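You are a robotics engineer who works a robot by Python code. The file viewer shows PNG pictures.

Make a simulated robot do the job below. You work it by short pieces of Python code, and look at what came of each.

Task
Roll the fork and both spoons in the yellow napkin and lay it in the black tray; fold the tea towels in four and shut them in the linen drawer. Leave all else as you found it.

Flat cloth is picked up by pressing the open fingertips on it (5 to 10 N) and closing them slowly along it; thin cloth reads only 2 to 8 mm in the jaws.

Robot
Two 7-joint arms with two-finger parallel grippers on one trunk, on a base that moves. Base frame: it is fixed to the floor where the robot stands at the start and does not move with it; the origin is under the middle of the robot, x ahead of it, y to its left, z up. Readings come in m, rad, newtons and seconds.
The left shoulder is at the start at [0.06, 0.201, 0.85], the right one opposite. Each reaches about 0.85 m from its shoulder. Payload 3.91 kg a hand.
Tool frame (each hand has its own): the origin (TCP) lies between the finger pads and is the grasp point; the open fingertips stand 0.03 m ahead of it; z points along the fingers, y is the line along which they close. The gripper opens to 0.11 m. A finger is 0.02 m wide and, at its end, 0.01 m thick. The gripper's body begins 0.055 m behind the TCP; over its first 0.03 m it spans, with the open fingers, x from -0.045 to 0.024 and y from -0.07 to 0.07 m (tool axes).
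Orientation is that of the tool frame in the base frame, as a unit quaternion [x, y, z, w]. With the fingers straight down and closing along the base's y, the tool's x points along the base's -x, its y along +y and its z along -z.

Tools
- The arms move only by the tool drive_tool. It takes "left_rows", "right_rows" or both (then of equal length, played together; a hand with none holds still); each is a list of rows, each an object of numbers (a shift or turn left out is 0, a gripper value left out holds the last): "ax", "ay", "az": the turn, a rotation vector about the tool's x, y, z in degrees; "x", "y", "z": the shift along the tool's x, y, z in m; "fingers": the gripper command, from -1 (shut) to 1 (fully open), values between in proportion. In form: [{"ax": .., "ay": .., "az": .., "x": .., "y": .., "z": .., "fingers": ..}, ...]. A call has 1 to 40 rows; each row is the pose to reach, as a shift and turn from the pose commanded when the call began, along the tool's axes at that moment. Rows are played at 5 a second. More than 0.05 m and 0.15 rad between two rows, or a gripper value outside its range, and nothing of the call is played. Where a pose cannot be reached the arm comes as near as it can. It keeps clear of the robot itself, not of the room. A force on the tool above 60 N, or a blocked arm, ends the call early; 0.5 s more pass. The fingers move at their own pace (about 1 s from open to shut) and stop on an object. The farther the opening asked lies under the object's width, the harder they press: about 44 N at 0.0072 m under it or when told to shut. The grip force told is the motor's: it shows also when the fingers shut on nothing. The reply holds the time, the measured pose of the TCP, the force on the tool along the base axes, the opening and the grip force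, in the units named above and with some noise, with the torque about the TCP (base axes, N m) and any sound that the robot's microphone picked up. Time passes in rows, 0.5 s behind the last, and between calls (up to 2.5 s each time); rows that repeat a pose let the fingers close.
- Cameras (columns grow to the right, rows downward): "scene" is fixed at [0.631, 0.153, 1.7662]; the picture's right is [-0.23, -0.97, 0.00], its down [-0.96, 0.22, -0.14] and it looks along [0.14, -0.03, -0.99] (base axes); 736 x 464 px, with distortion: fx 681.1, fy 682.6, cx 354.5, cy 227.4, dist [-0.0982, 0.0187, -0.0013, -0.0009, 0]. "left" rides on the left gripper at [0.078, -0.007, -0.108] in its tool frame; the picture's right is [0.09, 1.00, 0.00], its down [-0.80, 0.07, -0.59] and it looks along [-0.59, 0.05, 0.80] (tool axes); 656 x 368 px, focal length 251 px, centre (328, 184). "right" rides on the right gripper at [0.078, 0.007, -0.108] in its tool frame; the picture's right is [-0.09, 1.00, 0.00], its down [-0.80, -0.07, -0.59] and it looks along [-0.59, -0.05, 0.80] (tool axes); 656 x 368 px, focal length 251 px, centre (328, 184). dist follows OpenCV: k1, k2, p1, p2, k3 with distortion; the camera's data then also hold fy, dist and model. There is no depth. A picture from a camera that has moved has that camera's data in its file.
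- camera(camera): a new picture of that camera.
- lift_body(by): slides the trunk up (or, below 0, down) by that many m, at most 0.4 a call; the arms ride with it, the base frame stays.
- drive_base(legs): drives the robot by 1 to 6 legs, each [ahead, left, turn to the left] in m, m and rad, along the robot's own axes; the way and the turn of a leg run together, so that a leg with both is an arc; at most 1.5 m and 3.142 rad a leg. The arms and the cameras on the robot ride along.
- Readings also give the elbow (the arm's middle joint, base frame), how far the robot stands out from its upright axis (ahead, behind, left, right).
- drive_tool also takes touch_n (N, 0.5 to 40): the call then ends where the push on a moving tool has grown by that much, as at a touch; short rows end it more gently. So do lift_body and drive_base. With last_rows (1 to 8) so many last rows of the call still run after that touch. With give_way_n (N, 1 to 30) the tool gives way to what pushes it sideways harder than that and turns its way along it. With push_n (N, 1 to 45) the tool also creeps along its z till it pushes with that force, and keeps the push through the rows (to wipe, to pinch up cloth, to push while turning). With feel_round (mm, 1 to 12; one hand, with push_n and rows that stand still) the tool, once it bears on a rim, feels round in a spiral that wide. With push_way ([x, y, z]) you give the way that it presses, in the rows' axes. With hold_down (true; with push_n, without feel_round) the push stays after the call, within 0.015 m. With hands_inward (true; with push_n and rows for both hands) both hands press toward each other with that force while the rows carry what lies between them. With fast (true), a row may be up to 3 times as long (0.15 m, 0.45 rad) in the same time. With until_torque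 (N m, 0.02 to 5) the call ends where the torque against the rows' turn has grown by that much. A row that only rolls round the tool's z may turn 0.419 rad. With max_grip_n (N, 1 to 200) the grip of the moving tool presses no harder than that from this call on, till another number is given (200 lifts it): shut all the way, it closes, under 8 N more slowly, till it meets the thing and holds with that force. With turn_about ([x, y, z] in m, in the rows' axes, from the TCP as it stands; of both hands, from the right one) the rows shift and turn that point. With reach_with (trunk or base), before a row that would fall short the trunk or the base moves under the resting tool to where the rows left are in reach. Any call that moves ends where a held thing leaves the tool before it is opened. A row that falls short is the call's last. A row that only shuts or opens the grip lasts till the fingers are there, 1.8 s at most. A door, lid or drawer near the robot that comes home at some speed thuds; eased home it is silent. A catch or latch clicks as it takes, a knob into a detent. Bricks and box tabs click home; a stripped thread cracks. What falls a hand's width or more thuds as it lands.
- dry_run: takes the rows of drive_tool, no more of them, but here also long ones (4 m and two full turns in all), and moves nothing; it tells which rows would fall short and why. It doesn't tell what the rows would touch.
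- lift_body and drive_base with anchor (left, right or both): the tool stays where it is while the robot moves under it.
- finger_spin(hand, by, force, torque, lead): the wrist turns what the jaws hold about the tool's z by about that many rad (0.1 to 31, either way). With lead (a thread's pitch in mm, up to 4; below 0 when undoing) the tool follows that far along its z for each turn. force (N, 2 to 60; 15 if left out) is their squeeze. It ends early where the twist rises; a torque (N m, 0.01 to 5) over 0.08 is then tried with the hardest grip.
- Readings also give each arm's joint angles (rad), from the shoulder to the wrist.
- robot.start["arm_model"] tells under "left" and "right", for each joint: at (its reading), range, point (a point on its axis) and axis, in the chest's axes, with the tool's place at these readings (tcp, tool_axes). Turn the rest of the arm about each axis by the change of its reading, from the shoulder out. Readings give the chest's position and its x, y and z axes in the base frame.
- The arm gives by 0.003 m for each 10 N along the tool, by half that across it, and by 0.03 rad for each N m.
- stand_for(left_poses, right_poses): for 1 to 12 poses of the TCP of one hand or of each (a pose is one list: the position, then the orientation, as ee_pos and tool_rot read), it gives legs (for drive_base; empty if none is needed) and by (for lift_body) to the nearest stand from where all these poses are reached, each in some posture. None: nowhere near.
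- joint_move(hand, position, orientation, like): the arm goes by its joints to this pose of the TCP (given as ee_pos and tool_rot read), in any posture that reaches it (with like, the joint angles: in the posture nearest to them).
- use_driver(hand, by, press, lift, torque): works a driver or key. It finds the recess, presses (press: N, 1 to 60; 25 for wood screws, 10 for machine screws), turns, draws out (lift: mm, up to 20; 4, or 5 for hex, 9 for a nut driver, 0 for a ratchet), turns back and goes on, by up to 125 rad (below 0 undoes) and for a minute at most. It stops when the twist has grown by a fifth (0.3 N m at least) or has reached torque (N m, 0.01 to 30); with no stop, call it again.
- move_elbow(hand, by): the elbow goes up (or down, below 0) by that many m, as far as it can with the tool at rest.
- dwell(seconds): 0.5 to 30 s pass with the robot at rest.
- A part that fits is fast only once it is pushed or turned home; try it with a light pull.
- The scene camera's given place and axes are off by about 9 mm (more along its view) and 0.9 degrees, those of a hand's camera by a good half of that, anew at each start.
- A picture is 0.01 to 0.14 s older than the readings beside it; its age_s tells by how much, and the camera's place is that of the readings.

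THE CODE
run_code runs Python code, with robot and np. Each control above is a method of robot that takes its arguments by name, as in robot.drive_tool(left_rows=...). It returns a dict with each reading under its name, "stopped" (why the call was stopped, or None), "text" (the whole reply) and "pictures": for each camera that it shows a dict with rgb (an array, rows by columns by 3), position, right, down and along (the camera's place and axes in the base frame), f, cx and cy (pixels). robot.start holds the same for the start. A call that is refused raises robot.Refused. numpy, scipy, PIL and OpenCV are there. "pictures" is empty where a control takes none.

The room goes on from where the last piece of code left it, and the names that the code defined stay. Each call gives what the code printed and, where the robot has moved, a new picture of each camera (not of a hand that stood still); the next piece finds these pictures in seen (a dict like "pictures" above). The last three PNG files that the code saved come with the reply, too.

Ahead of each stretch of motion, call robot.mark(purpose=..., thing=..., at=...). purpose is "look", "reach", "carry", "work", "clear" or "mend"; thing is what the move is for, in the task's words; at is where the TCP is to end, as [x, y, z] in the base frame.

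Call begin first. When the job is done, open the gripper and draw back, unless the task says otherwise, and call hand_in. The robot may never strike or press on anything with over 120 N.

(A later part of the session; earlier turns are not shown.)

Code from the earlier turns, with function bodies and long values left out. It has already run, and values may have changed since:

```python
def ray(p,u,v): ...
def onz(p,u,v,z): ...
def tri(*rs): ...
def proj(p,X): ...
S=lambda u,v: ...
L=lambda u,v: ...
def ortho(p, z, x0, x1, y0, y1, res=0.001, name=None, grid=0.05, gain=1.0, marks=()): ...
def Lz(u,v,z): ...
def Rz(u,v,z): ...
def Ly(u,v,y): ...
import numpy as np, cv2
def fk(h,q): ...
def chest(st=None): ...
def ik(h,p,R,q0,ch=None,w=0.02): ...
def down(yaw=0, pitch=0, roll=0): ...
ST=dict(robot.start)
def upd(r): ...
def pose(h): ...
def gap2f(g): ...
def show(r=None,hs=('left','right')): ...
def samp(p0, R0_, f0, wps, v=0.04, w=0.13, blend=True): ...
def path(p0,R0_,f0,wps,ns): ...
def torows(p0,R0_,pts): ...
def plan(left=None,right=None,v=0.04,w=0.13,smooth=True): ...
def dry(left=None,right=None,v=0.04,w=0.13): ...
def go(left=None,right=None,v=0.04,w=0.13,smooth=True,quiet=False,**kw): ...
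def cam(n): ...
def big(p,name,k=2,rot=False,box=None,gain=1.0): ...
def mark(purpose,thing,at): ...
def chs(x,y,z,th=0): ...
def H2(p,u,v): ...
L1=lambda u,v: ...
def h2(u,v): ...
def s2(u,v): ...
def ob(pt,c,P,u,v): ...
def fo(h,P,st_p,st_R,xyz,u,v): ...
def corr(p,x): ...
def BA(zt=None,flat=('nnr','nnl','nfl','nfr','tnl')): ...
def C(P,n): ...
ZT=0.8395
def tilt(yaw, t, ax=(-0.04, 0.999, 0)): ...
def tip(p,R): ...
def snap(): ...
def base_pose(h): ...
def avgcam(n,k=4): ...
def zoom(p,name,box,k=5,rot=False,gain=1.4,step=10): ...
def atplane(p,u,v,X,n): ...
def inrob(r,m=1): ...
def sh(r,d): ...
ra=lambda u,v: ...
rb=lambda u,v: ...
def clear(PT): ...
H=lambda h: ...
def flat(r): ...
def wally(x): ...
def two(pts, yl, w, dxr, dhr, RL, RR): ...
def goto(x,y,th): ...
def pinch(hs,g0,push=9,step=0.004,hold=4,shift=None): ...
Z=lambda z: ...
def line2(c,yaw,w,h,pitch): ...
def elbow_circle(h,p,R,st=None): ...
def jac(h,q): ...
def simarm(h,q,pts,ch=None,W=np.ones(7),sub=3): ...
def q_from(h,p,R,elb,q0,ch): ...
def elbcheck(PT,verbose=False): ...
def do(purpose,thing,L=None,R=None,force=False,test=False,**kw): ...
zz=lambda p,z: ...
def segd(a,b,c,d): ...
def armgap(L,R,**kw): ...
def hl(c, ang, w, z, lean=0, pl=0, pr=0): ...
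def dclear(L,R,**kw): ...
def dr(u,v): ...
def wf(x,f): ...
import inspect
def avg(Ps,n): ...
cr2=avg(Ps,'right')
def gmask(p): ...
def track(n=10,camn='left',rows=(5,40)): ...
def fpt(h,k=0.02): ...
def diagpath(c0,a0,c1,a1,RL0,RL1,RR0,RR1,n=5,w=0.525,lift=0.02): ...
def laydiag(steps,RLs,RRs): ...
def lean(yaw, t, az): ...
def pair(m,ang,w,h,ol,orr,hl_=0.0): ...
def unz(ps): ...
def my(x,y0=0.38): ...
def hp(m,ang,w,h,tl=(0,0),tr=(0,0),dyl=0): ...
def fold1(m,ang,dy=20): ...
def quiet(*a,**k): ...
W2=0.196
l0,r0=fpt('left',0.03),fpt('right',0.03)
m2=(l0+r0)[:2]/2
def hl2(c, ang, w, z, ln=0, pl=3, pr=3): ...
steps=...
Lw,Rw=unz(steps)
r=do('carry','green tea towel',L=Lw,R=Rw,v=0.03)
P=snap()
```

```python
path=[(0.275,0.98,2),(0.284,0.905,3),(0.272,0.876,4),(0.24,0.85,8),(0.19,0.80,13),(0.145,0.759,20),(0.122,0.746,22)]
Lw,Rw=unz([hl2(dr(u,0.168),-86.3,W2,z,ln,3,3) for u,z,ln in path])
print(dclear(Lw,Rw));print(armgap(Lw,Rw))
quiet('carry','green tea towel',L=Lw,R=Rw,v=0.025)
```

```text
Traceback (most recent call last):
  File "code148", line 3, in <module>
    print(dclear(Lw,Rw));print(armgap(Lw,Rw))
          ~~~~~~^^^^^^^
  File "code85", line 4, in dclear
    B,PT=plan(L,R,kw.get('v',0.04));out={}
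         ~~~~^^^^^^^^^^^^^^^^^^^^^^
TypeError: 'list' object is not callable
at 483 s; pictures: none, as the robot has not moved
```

```python
import dis,gc,types,linecache
c=[o for o in gc.get_objects() if isinstance(o,types.FunctionType) and o.__name__=='path' and 'code' in o.__code__.co_filename]
print(c)
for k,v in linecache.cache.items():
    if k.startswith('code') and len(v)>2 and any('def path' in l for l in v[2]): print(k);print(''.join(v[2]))
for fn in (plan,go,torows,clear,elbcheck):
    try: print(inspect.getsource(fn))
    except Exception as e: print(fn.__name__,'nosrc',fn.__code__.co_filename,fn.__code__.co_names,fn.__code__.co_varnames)
```

```text
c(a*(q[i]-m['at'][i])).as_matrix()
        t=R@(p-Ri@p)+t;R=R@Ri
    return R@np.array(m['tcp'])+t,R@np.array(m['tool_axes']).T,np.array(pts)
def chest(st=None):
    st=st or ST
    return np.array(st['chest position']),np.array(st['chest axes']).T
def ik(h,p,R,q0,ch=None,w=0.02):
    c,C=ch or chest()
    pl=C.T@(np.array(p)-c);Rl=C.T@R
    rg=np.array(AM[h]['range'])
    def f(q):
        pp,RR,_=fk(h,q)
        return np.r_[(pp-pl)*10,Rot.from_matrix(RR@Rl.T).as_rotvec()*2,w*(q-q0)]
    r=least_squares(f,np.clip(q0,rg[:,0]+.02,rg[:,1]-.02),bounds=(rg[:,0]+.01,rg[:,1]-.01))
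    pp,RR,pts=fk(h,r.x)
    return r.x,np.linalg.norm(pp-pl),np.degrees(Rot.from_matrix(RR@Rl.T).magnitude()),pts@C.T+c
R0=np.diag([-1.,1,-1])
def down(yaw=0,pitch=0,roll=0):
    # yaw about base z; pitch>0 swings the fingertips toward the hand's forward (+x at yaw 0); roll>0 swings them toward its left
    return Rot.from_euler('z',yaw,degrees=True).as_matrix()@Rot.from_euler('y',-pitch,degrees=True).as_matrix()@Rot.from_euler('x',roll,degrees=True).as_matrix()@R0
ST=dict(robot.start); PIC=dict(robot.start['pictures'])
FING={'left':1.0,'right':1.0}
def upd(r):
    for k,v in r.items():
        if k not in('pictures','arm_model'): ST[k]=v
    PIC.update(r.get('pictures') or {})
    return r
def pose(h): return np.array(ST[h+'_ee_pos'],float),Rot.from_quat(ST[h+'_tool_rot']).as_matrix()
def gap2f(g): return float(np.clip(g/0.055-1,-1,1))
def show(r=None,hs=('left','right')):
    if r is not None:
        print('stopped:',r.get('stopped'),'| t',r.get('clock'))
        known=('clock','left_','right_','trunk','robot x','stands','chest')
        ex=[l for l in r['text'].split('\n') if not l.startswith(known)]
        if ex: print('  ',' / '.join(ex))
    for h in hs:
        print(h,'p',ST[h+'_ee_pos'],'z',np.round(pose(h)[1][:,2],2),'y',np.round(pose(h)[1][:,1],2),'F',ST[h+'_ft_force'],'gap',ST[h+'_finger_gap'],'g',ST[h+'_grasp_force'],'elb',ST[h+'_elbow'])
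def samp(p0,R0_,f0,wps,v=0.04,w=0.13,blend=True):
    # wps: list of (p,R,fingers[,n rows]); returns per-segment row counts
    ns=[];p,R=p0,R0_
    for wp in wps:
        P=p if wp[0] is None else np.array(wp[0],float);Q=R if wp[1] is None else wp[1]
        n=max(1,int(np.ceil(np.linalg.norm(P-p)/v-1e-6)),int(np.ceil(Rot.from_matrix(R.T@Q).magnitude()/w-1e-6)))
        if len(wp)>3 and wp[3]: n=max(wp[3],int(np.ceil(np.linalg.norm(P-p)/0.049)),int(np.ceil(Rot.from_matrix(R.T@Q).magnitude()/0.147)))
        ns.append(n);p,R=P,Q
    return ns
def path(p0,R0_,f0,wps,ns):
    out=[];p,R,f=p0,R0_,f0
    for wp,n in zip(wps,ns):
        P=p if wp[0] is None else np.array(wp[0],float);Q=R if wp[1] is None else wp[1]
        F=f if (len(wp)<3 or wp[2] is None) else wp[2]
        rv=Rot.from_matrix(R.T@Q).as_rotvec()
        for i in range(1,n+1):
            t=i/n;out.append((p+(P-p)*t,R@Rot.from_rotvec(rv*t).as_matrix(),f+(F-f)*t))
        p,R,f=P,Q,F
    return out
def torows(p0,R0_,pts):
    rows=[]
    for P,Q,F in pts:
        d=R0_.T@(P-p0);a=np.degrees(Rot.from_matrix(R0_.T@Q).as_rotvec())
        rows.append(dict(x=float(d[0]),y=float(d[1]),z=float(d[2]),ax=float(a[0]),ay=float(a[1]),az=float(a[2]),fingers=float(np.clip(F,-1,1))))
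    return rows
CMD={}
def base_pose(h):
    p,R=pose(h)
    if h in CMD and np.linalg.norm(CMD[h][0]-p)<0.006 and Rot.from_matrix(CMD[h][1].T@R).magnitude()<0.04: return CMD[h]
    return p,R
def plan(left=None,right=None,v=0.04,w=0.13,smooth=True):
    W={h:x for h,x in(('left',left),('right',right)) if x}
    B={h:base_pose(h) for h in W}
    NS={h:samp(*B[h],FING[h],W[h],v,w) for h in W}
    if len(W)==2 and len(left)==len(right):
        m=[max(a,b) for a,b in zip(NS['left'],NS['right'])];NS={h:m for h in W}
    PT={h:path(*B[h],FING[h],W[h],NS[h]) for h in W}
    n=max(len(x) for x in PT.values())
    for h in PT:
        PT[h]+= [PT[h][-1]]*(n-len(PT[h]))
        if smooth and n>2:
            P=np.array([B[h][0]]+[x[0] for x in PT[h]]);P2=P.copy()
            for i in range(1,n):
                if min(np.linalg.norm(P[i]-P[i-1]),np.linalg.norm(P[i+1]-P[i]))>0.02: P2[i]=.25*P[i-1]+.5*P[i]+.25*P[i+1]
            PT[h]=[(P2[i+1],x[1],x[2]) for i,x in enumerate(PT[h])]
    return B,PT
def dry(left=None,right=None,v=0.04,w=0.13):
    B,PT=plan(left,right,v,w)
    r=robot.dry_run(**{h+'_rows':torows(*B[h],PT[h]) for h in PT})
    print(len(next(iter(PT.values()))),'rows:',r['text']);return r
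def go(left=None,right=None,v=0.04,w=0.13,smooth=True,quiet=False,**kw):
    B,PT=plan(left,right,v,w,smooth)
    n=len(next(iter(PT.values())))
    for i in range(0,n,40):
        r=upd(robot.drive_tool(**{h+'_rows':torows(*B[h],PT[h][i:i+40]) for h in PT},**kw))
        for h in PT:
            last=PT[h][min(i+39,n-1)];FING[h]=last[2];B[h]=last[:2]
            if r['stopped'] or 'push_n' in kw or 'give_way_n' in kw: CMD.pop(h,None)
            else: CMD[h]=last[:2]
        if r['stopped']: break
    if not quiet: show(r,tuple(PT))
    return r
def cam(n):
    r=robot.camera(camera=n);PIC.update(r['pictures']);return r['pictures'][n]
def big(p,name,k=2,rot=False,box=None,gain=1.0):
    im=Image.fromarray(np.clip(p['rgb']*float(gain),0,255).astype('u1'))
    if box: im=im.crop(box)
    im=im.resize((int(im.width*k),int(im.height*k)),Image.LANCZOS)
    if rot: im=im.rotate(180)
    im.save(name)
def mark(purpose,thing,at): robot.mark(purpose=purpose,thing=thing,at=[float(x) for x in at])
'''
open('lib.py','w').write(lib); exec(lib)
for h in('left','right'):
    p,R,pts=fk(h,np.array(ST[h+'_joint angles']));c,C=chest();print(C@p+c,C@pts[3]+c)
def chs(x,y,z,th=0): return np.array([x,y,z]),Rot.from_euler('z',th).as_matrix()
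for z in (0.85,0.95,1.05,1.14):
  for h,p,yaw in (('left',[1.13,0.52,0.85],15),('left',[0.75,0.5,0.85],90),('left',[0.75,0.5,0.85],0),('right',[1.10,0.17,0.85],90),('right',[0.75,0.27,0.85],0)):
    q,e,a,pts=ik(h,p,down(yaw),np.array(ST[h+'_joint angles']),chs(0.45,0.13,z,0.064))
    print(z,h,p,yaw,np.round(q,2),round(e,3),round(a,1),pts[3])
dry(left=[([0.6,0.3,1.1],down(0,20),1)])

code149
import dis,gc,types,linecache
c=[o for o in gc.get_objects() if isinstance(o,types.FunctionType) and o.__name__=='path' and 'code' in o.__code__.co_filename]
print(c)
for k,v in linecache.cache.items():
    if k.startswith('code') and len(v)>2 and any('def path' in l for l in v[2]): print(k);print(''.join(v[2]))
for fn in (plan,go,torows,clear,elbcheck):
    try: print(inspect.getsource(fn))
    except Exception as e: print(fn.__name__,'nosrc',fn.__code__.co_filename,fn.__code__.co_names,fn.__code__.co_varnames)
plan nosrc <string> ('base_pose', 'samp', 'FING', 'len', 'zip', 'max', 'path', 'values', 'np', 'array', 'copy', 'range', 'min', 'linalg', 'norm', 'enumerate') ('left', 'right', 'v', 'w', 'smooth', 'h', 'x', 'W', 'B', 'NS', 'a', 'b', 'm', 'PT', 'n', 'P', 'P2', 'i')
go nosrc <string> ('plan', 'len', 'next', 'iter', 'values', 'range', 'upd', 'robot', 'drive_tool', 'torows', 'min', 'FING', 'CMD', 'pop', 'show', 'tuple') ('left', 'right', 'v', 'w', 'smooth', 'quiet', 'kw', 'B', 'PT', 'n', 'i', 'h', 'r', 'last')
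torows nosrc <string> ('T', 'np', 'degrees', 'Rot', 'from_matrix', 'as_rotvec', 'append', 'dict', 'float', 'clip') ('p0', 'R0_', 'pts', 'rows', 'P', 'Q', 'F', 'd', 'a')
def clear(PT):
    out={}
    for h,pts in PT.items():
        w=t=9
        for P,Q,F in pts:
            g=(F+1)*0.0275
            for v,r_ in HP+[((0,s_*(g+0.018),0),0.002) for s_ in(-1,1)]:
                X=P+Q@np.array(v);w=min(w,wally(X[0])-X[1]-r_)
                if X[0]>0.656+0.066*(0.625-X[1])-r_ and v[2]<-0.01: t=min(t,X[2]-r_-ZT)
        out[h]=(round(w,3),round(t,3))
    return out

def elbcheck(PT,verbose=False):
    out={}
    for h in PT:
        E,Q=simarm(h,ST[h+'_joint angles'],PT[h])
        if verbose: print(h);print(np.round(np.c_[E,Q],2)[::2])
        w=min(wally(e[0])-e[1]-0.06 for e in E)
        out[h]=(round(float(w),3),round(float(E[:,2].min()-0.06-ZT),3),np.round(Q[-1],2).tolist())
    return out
at 483 s; pictures: none, as the robot has not moved
```

```python
import re
src=open('lib.py').read();i=src.index('def path(');j=src.index('def torows');exec(src[i:j])
names=set()
for k,v in linecache.cache.items():
    if k.startswith('code') and len(v)>2: names|=set(re.findall(r'^def (\w+)\(',''.join(v[2]),re.M))
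print('no longer functions:',[n for n in names if not callable(globals().get(n))])
dpath=[(0.275,0.98,2),(0.284,0.905,3),(0.272,0.876,4),(0.24,0.85,8),(0.19,0.80,13),(0.145,0.759,20),(0.122,0.746,22)]
Lw,Rw=unz([hl2(dr(u,0.168),-86.3,W2,z,ln,3,3) for u,z,ln in dpath])
print(dclear(Lw,Rw));print(armgap(Lw,Rw))
quiet('carry','green tea towel',L=Lw,R=Rw,v=0.025)
```

```text
no longer functions: []
{'left': {'front': 0.023, 'right': 0.225, 'left': 0.071, 'table': 0.046, 'floor': 0.032}, 'right': {'front': 0.023, 'right': 0.038, 'left': 0.31, 'table': 0.045, 'floor': 0.032}}
[0.208 0.207 0.206 0.205 0.205 0.205 0.205 0.205 0.205 0.205 0.205 0.184
 0.164]
20 rows: every row is in reach {'left': (0.62, 0.111), 'right': (0.889, 0.111)} {'left': (0.513, 0.363, [-0.95, 1.45, -0.54, 2.02, -0.17, -0.34, -0.61]), 'right': (0.857, 0.37, [-0.27, 1.21, -0.45, 2.19, -0.15, -0.58, -1.33])}
at 485 s; pictures: scene
```

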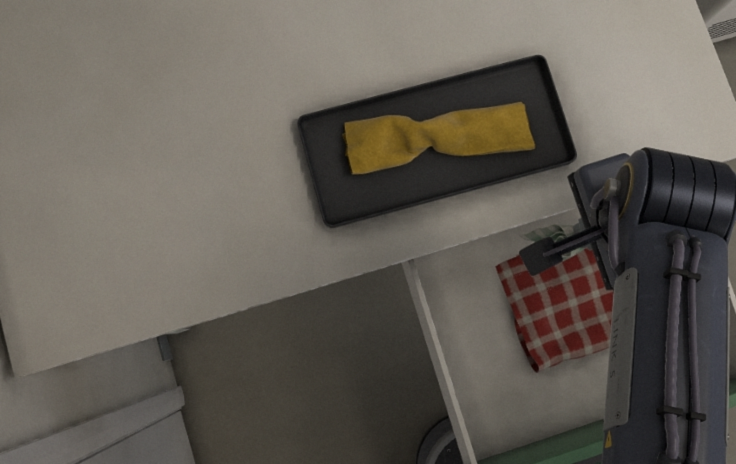

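```python
dpath=[(0.268,0.97,2),(0.281,0.903,3),(0.270,0.876,4),(0.238,0.85,8),(0.19,0.80,13),(0.145,0.759,20),(0.122,0.746,22)]
Lw,Rw=unz([hl2(dr(u,0.168),-86.3,W2,z,ln,3,3) for u,z,ln in dpath])
r=do('carry','green tea towel',L=Lw,R=Rw,v=0.025)
P=snap();big(P['scene'],'s.png',4,box=(440,180,736,440),gain=1.6);big(P['left'],'l.png',2,rot=True,gain=1.6);big(P['right'],'r.png',2,rot=True,gain=1.5)
```

```text
19 rows, clearance {'left': (0.62, 0.111), 'right': (0.889, 0.111)} {'left': (0.513, 0.363, [-0.95, 1.45, -0.54, 2.02, -0.17, -0.34, -0.6]), 'right': (0.857, 0.37, [-0.27, 1.21, -0.45, 2.19, -0.15, -0.58, -1.33])}
stopped: None | t 489.5
   left joints allow a turn about the tool's z of: [0.524, -6.283] / right joints allow a turn about the tool's z of: [6.283, -0.349] / stops so far: 1
left p [0.5043, -0.1058, 0.7736] z [ 0.37 -0.02 -0.93] y [0.93 0.06 0.37] F [0.1, -1.1, -0.9] gap 0.0037 g 43.7 elb [0.371, -0.178, 1.261]
right p [0.5165, -0.3056, 0.7744] z [ 0.37  0.07 -0.93] y [-0.93 -0.06 -0.37] F [-0.4, -0.9, -0.6] gap 0.0035 g 44.5 elb [0.492, -0.287, 1.271]
at 489 s; pictures: scene, right, left, s.png, l.png, r.png
```

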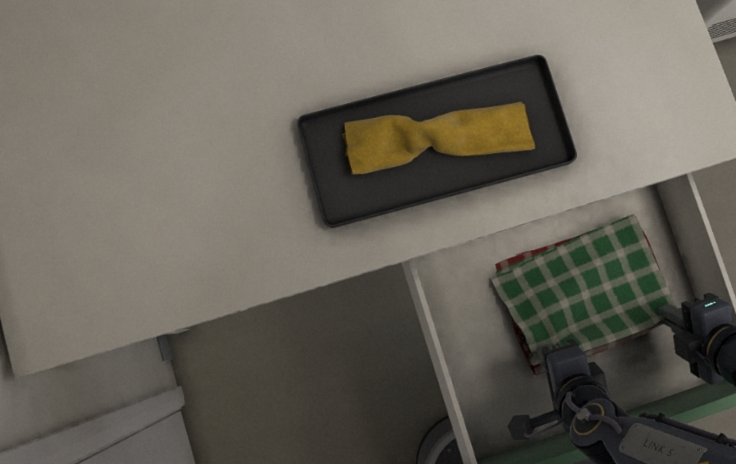

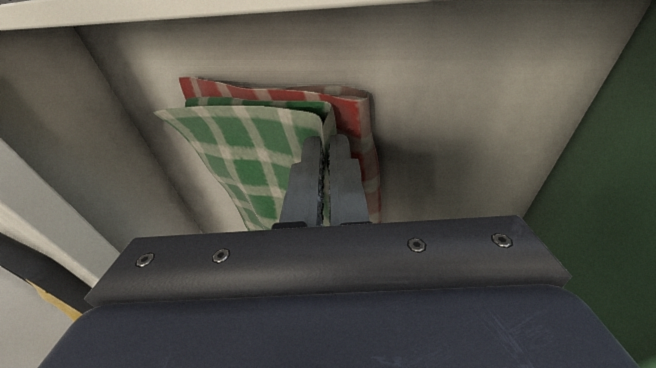

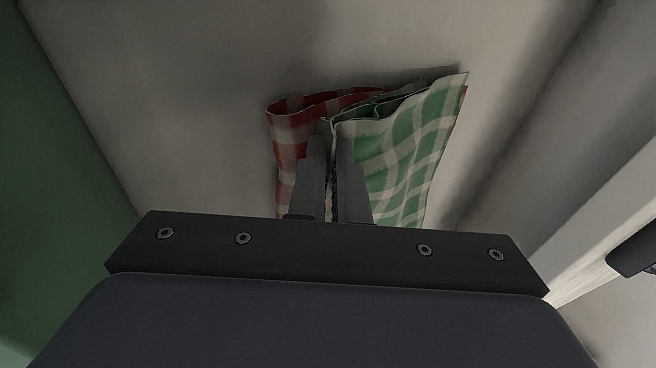

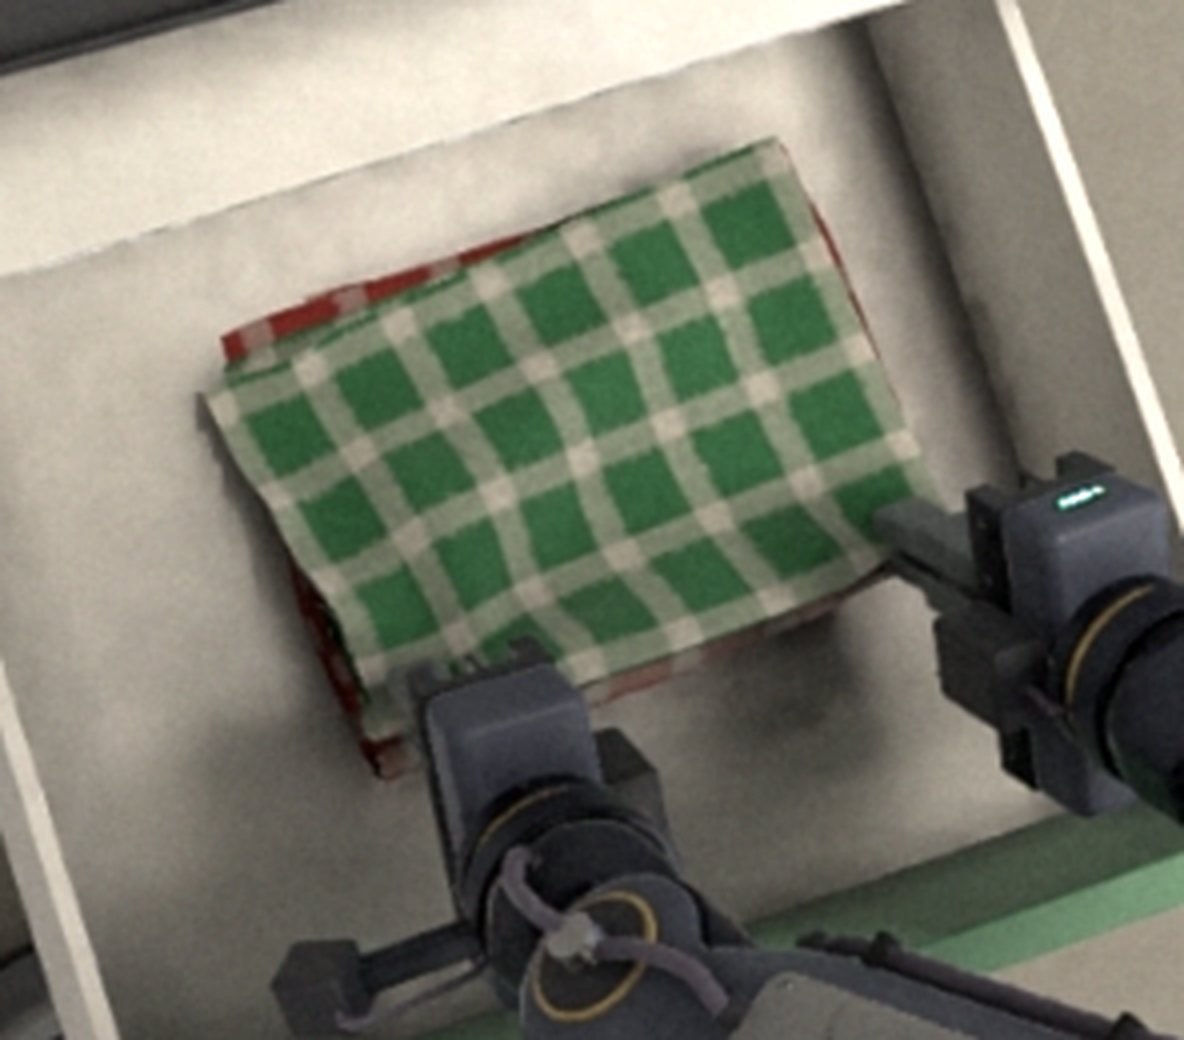

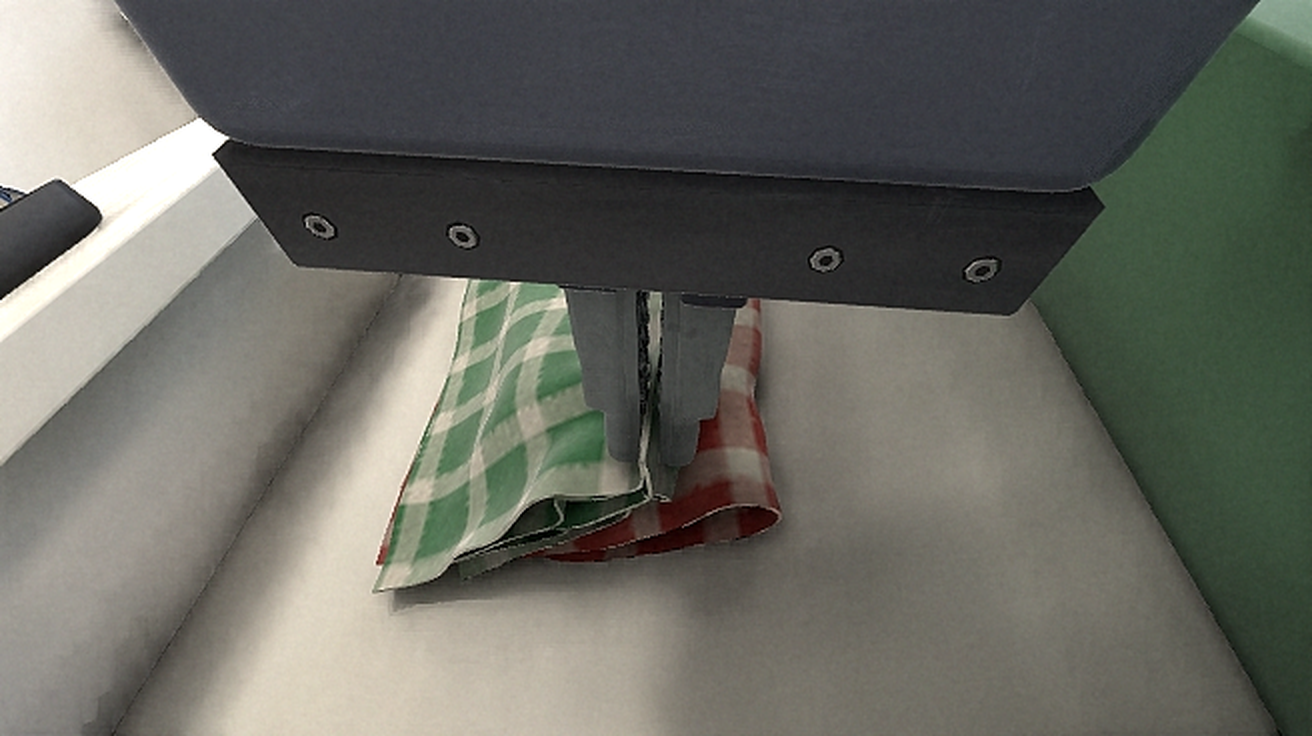

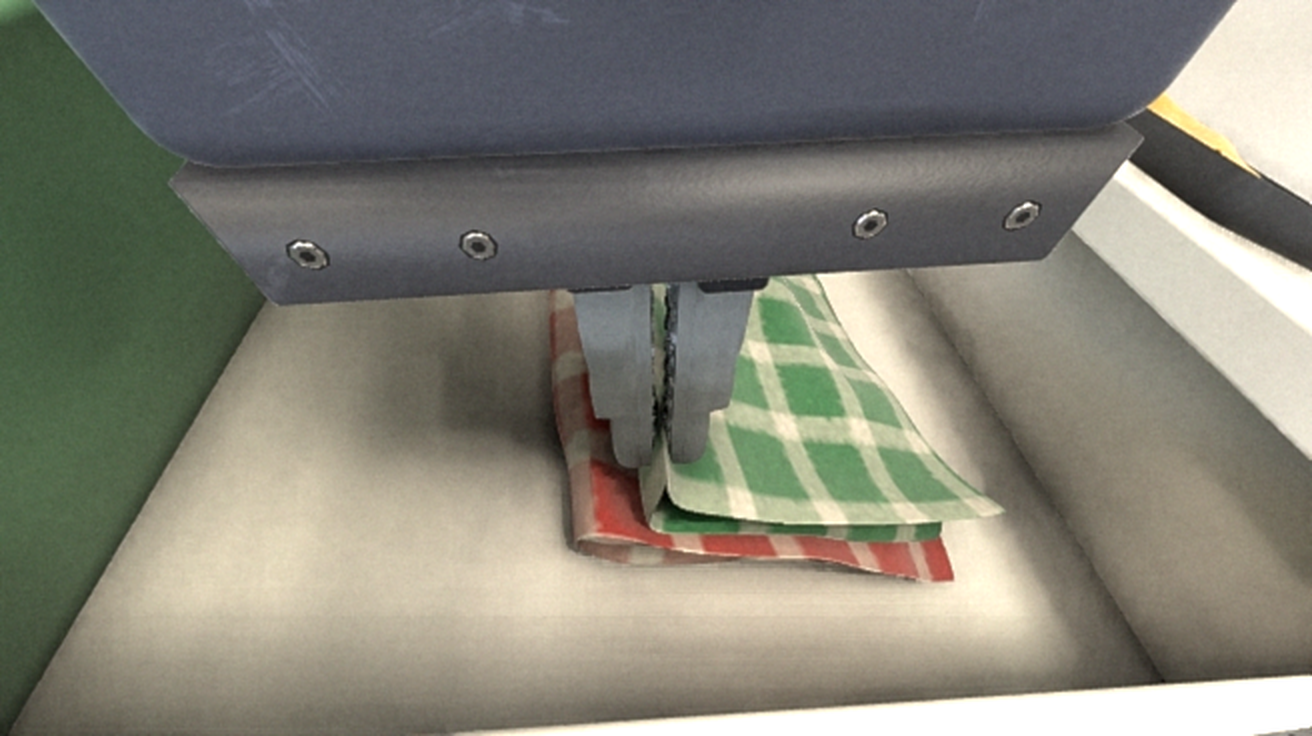

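```python
def rel(u,z,ln,gap,n=None):
    a,b=hl2(dr(u,0.168),-86.3,W2,z,ln,3,3);f=gap2f(gap)
    return ((a[0],a[1],f)+((n,) if n else ()),(b[0],b[1],f)+((n,) if n else ()))
Lw,Rw=unz([rel(0.119,0.745,21,0.022,2),rel(0.097,0.757,9,0.026,2),rel(0.10,0.80,6,0.028),rel(0.16,0.90,3,0.03)])
print(dclear(Lw,Rw));print(armgap(Lw,Rw))
r=do('clear','green tea towel',L=Lw,R=Rw,v=0.03)
P=snap();big(P['scene'],'s.png',4,box=(440,180,736,440),gain=1.6);big(P['left'],'l.png',2,rot=True,gain=1.6);big(P['right'],'r.png',2,rot=True,gain=1.5)
```

```text
{'left': {'front': 0.022, 'right': 0.225, 'left': 0.071, 'table': 0.135, 'floor': 0.027}, 'right': {'front': 0.022, 'right': 0.037, 'left': 0.31, 'table': 0.134, 'floor': 0.027}}
[0.163 0.165 0.187 0.205 0.205 0.205 0.205 0.205 0.205]
10 rows, clearance {'left': (0.622, 9.0), 'right': (0.889, 9.0)} {'left': (0.532, 0.363, [-0.5, 0.86, -0.11, 1.81, -0.38, 0.59, -0.83]), 'right': (0.856, 0.371, [-0.28, 0.67, -0.31, 1.96, -0.23, 0.51, -1.34])}
stopped: None | t 492.1
   left joints allow a turn about the tool's z of: [2.618, -5.061] / right joints allow a turn about the tool's z of: [5.585, -2.269] / stops so far: 1
left p [0.5508, -0.1038, 0.9306] z [ 0.06 -0.05 -1.  ] y [1.   0.06 0.06] F [-0.4, -0.8, -0.8] gap 0.0297 g 0.0 elb [0.387, 0.027, 1.382]
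right p [0.5642, -0.3019, 0.9296] z [ 0.05  0.06 -1.  ] y [-1.   -0.07 -0.06] F [-0.1, -0.2, -0.7] gap 0.0285 g 0.0 elb [0.395, -0.377, 1.398]
at 492 s; pictures: scene, right, left, s.png, l.png, r.png
```

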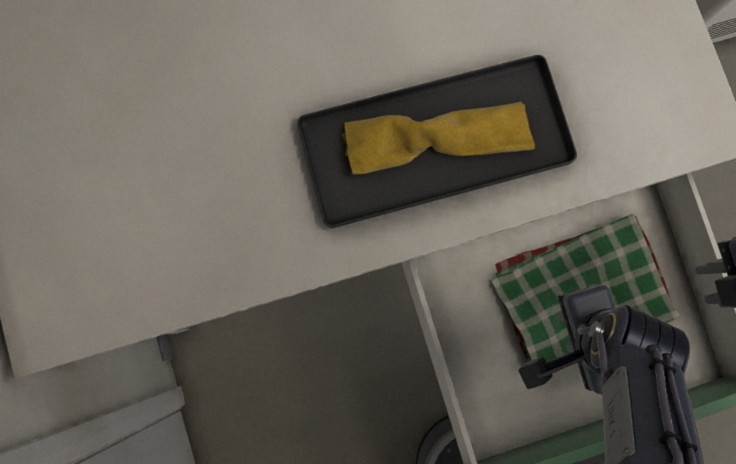

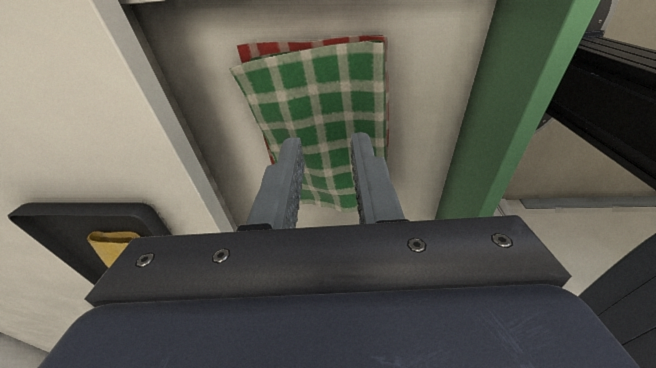

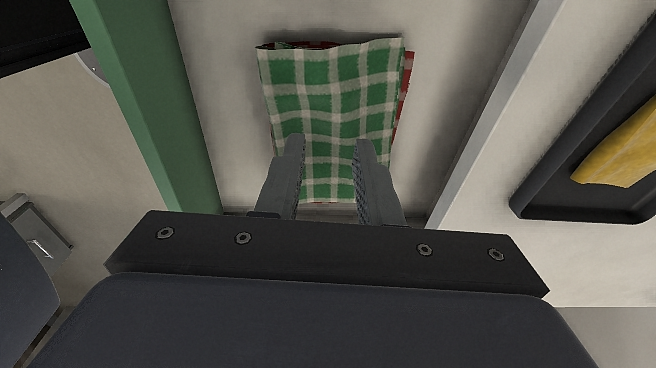

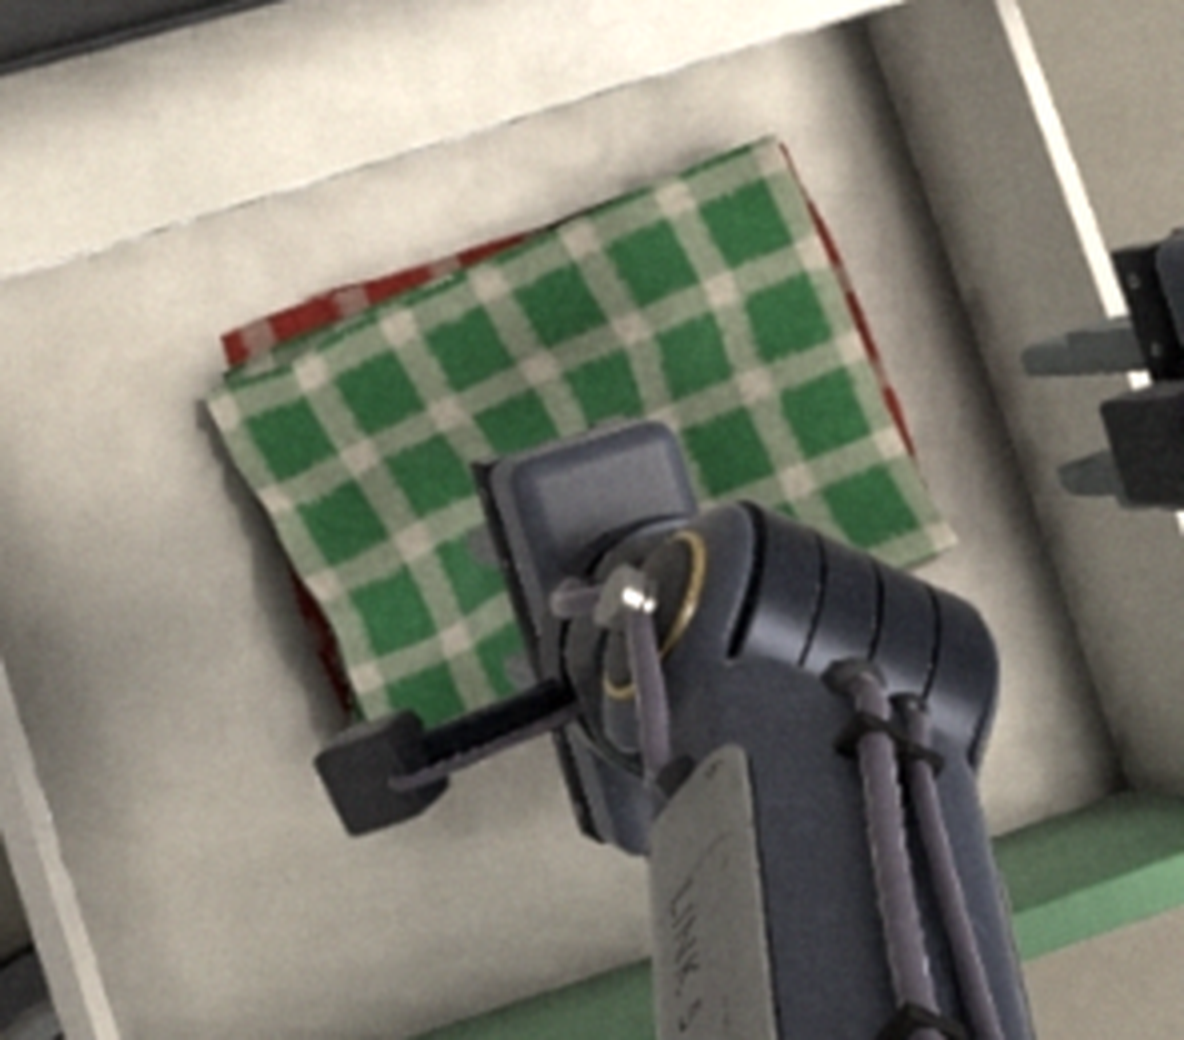

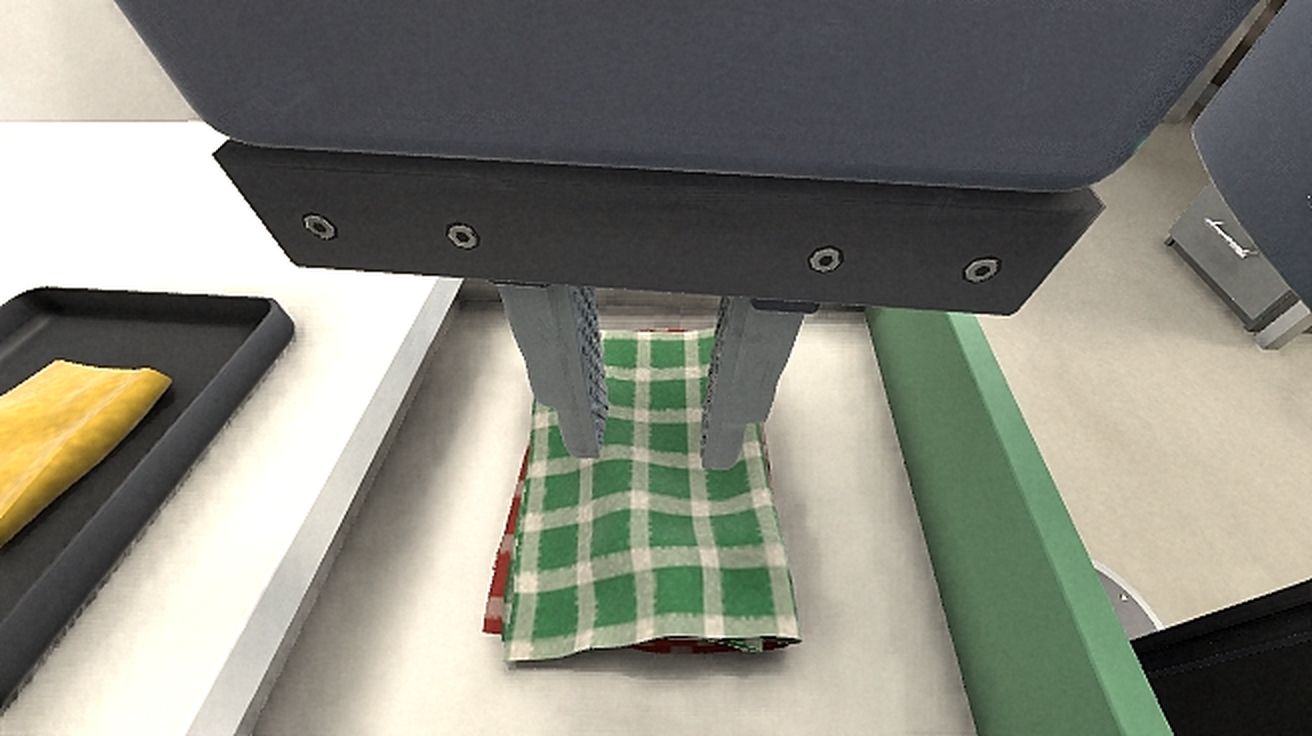

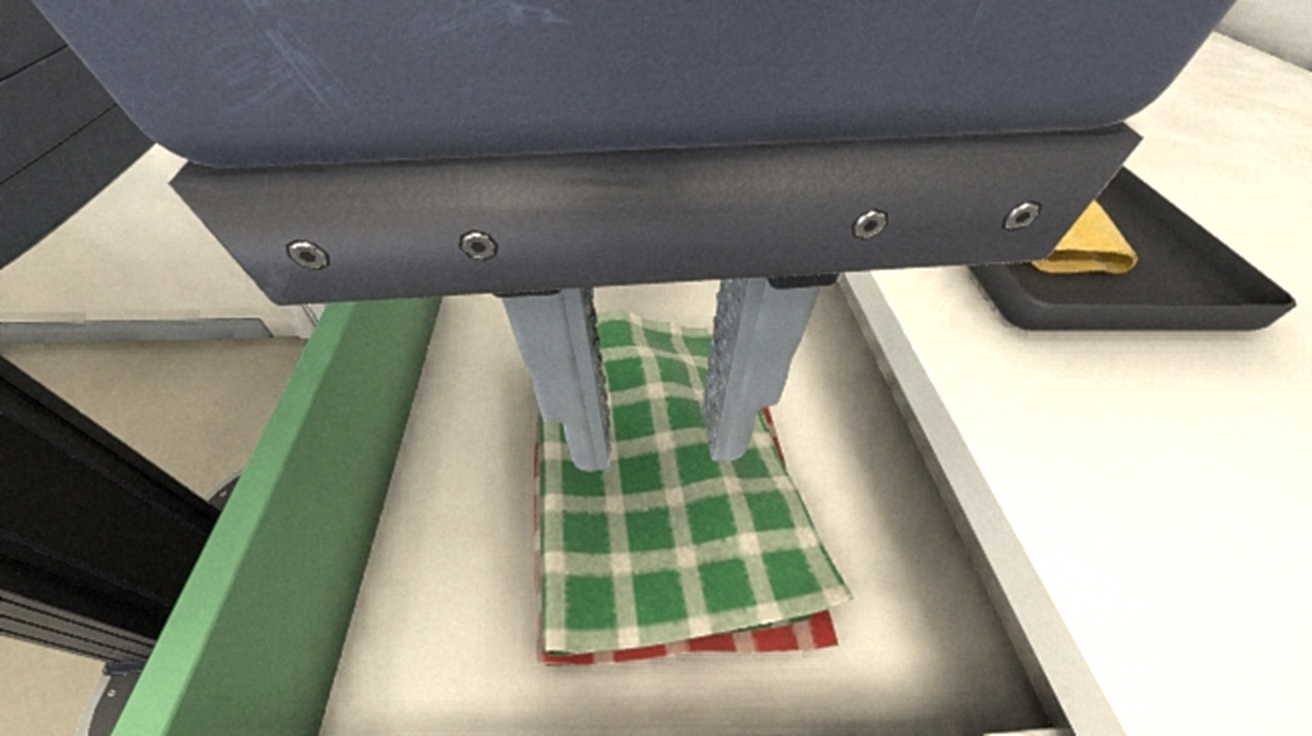

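```python
zoom(cr2,'r.png',(10,110,290,280),5,rot=True,gain=1.3)
for n,uv in [('c1',(161,179.5)),('c2',(58.5,134)),('tip',(275,220))]:
    print(n,[onz(cr2,*uv,z).round(3).tolist() for z in (0.845,0.87,0.90)])
for k in ['P0','P1','P2','P3','P5','P6','P7','P8','P9','PA','PB','PD','PG']:
    for h in ('left','right'):
        try:
            p=globals()[k][h];uv,dp=proj(p,[1.22,-0.32,0.87])
            if dp[0]>0 and 0<uv[0,0]<656 and 0<uv[0,1]<230: print(k,h,uv.round(),dp.round(2),np.round(p['position'],2))
        except Exception as e: pass
print(fk('right',np.array(ST['right_joint angles']))[2][:3],ST['stands out'] if 'stands out' in ST else [k for k in ST if 'stand' in k])
```

```text
c1 [[1.204, -0.307, 0.845], [1.177, -0.308, 0.87], [1.144, -0.309, 0.9]]
c2 [[1.226, -0.389, 0.845], [1.196, -0.38, 0.87], [1.16, -0.368, 0.9]]
tip [[1.16, -0.197, 0.845], [1.138, -0.212, 0.87], [1.112, -0.229, 0.9]]
P1 right [[179. 226.]] [0.64] [0.76 0.07 1.32]
PB right [[199. 221.]] [0.53] [ 0.72 -0.14  1.15]
[[ 0.0589 -0.1465 -0.1509]
 [ 0.0587 -0.2017  0.0002]
 [ 0.119  -0.2147  0.0808]] [0.49, 0.29, 0.3, 0.3]
at 492 s; pictures: r.png
```

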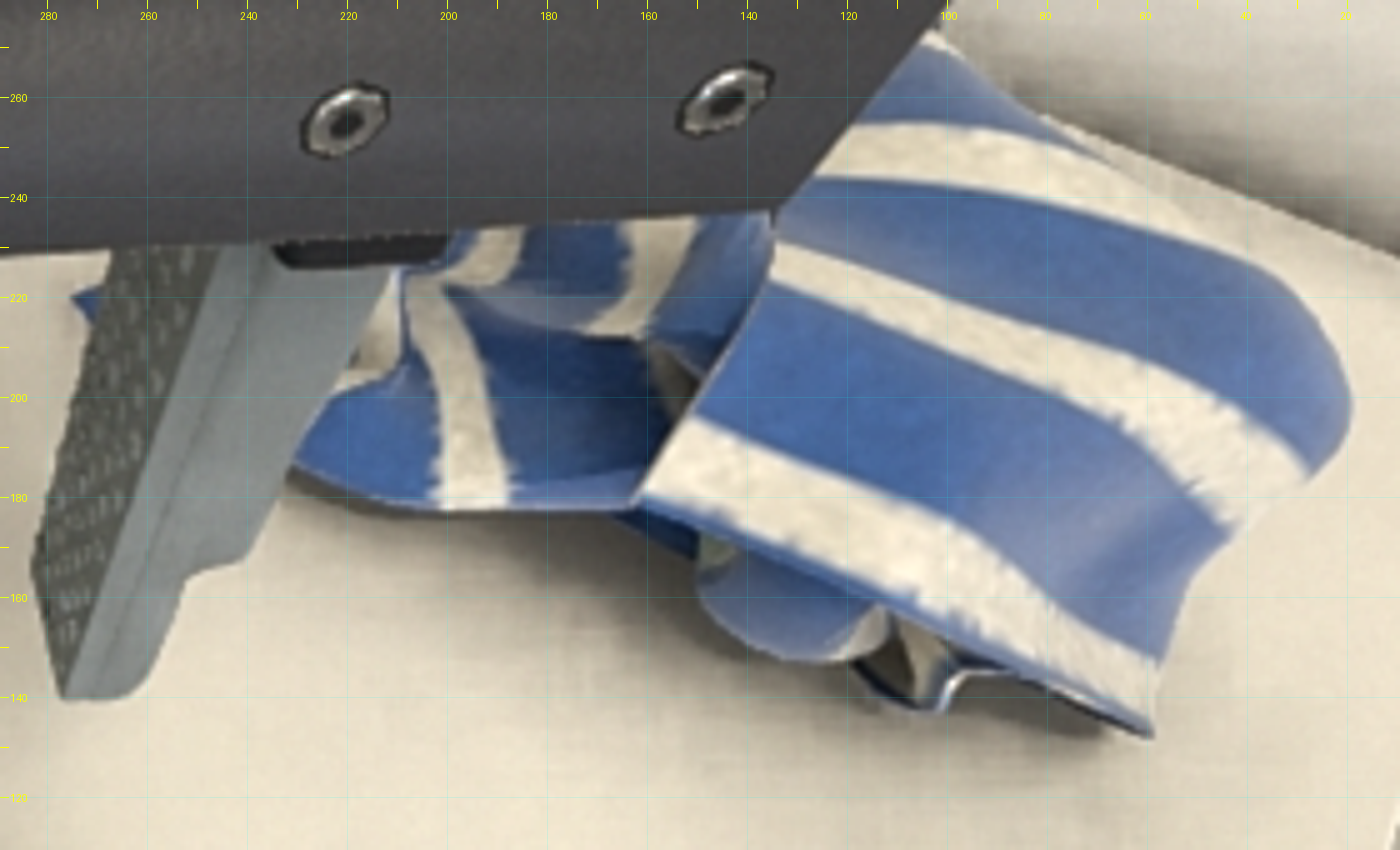

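```python
b=np.array(ST['robot x, y, heading']);off=np.array([0.408-b[0],0.116-b[1],0])
RV=lean(75,45,-15)
Rw=[(np.array([0.93,-0.12,1.0])-off,lean(85,20,-10),gap2f(0.035)),(np.array([1.06,-0.27,0.985])-off,RV,gap2f(0.04))]
Lw=[(np.array([0.87,0.22,1.02])-off,down(-80,12),gap2f(0.04)),(np.array([0.92,0.31,1.12])-off,down(-68,45),gap2f(0.06))]
r=do('reach','blue tea towel',L=Lw,R=Rw,hand='right')
if r:
    mark('reach','blue tea towel',[1.06,-0.27,0.985]);goto(0.408,0.116,0.068)
    Ps=[snap() for i in range(3)];cr=avg(Ps,'right');cl=avg(Ps,'left')
    big(cr,'r.png',2,gain=1.4);big(cl,'l.png',2,rot=True,gain=1.4)
```

```text
9 rows, clearance {'left': (0.4, 9.0), 'right': (0.906, 0.229)} {'left': (0.347, 0.49, [0.3, 0.45, 0.27, 1.61, 0.38, 0.92, -1.58]), 'right': (0.943, 0.458, [0.11, 0.73, -0.41, 1.56, -0.36, -0.03, -1.3])}
stopped: None | t 495.1
   left joints allow a turn about the tool's z of: [2.443, -4.887] / right joints allow a turn about the tool's z of: [6.283, -3.84] / stops so far: 1
left p [0.63, 0.0437, 1.1191] z [ 0.27 -0.66 -0.7 ] y [0.93 0.37 0.  ] F [0.0, -1.3, -1.0] gap 0.0597 g 0.0 elb [0.293, 0.211, 1.399]
right p [0.7691, -0.5378, 0.9853] z [ 0.68 -0.19 -0.71] y [-0.69  0.18 -0.7 ] F [-0.6, -1.8, -0.1] gap 0.0405 g 0.0 elb [0.421, -0.442, 1.359]
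stopped: None | t 497.7
   stops so far: 1
left p [0.9146, 0.3117, 1.1197] z [ 0.27 -0.66 -0.7 ] y [0.93 0.37 0.  ] F [0.0, -1.2, -0.8] gap 0.0597 g 0.1 elb [0.578, 0.48, 1.399]
right p [1.0548, -0.2693, 0.9861] z [ 0.68 -0.18 -0.71] y [-0.69  0.18 -0.7 ] F [-0.8, -1.7, 0.0] gap 0.0405 g 0.0 elb [0.707, -0.173, 1.359]
[0.4034, 0.1157, 0.069] [0.4059, 0.1168, 1.1289]
at 498 s; pictures: scene, right, left, r.png, l.png
```

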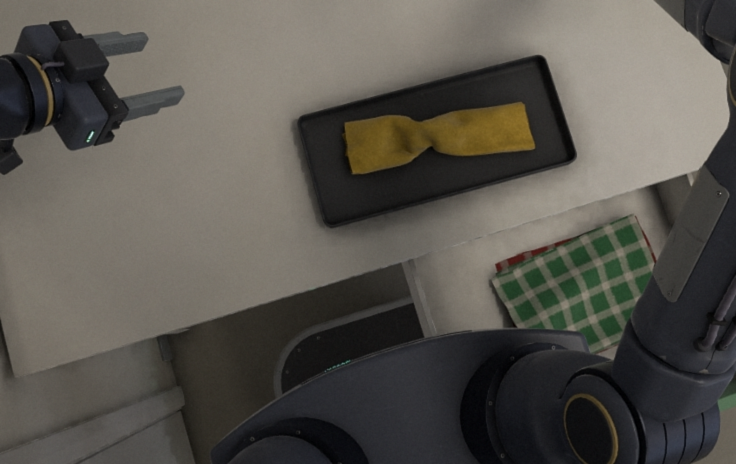

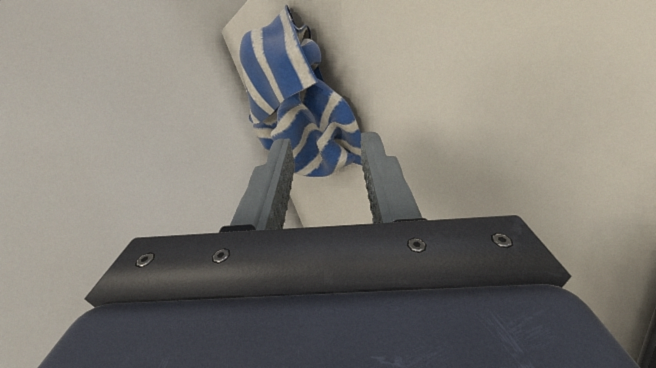

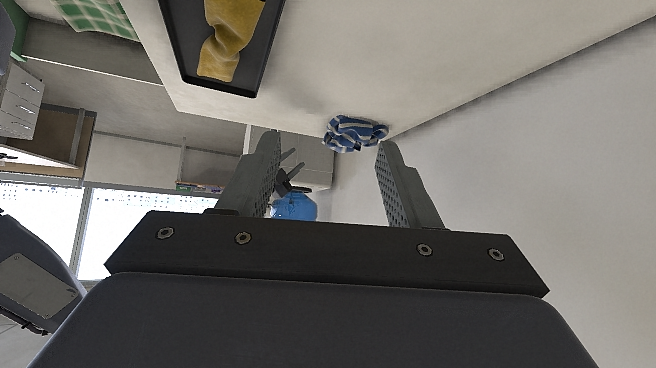

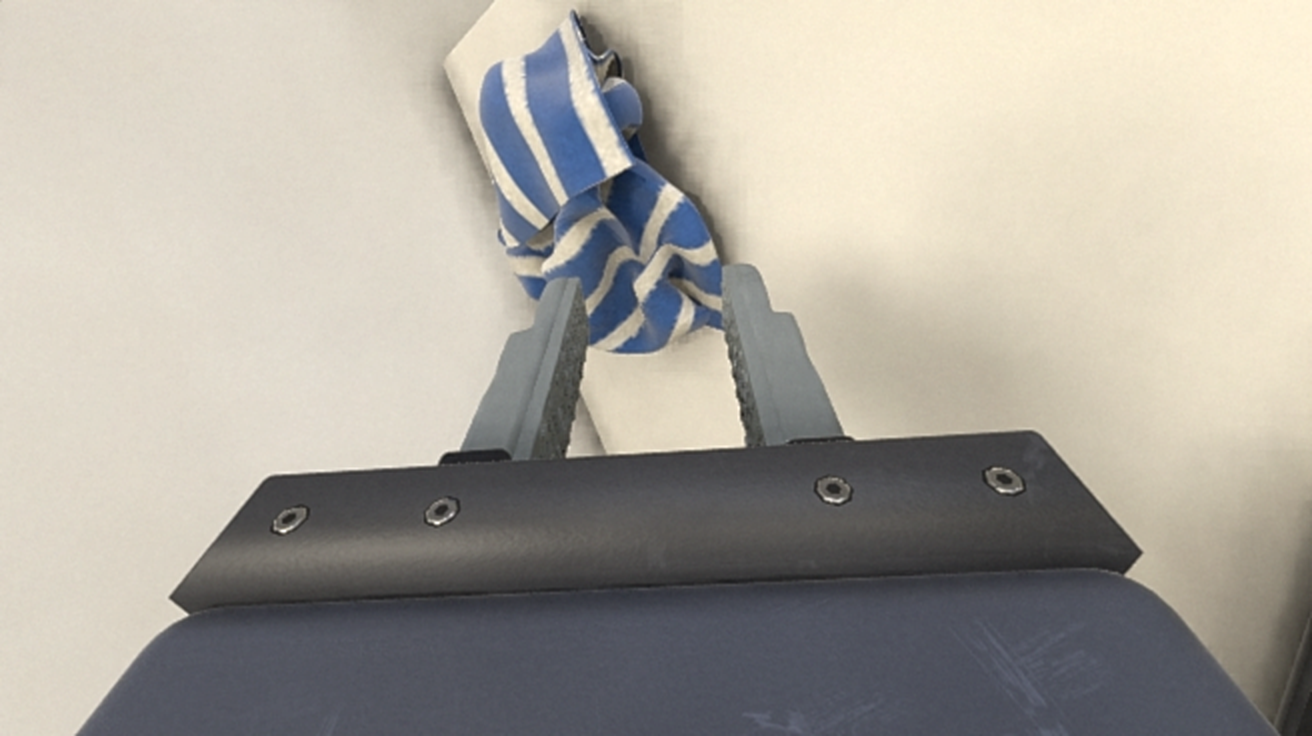

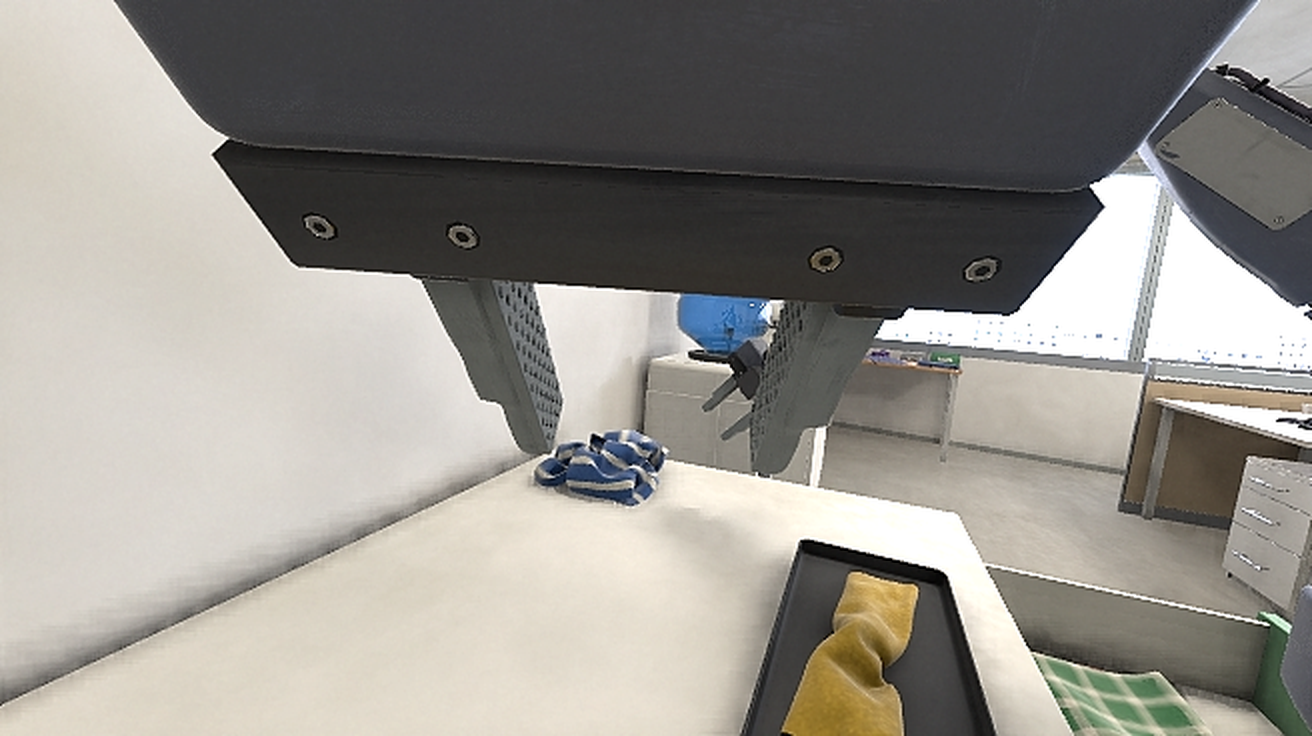

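```python
def camat(h,c,p,R):
    p0,R0_=pose(h);T=R@R0_.T;o=dict(c)
    o['position']=p+T@(np.array(c['position'])-p0)
    for k in('right','down','along'): o[k]=T@np.array(c[k])
    return o
cp=camat('right',cr,np.array([1.0491,-0.2507,0.8724]),down(82))
print(cr['position'],cr2['position'],cp['position'])
c1_,e=tri(ray(cr,316.5,82),ray(cr2,161,179),ray(cp,26.5,135.5));print(c1_,e)
print(proj(cl,c1_))
zoom(cl,'l.png',(310,105,400,165),12,rot=True,gain=1.6);zoom(cr,'r.png',(225,0,375,185),6,gain=1.4)
```

```text
[ 0.9609 -0.321   1.0551] [ 0.9854 -0.3133  1.0448] [ 1.0324 -0.3235  0.9757]
[ 1.1639 -0.3079  0.8818] [0.0015941870186356112, 0.0008754369616135558, 0.0016568168146605755]
(array([[321.9246, 138.3734]]), array([0.8265]))
at 498 s; pictures: l.png, r.png
```

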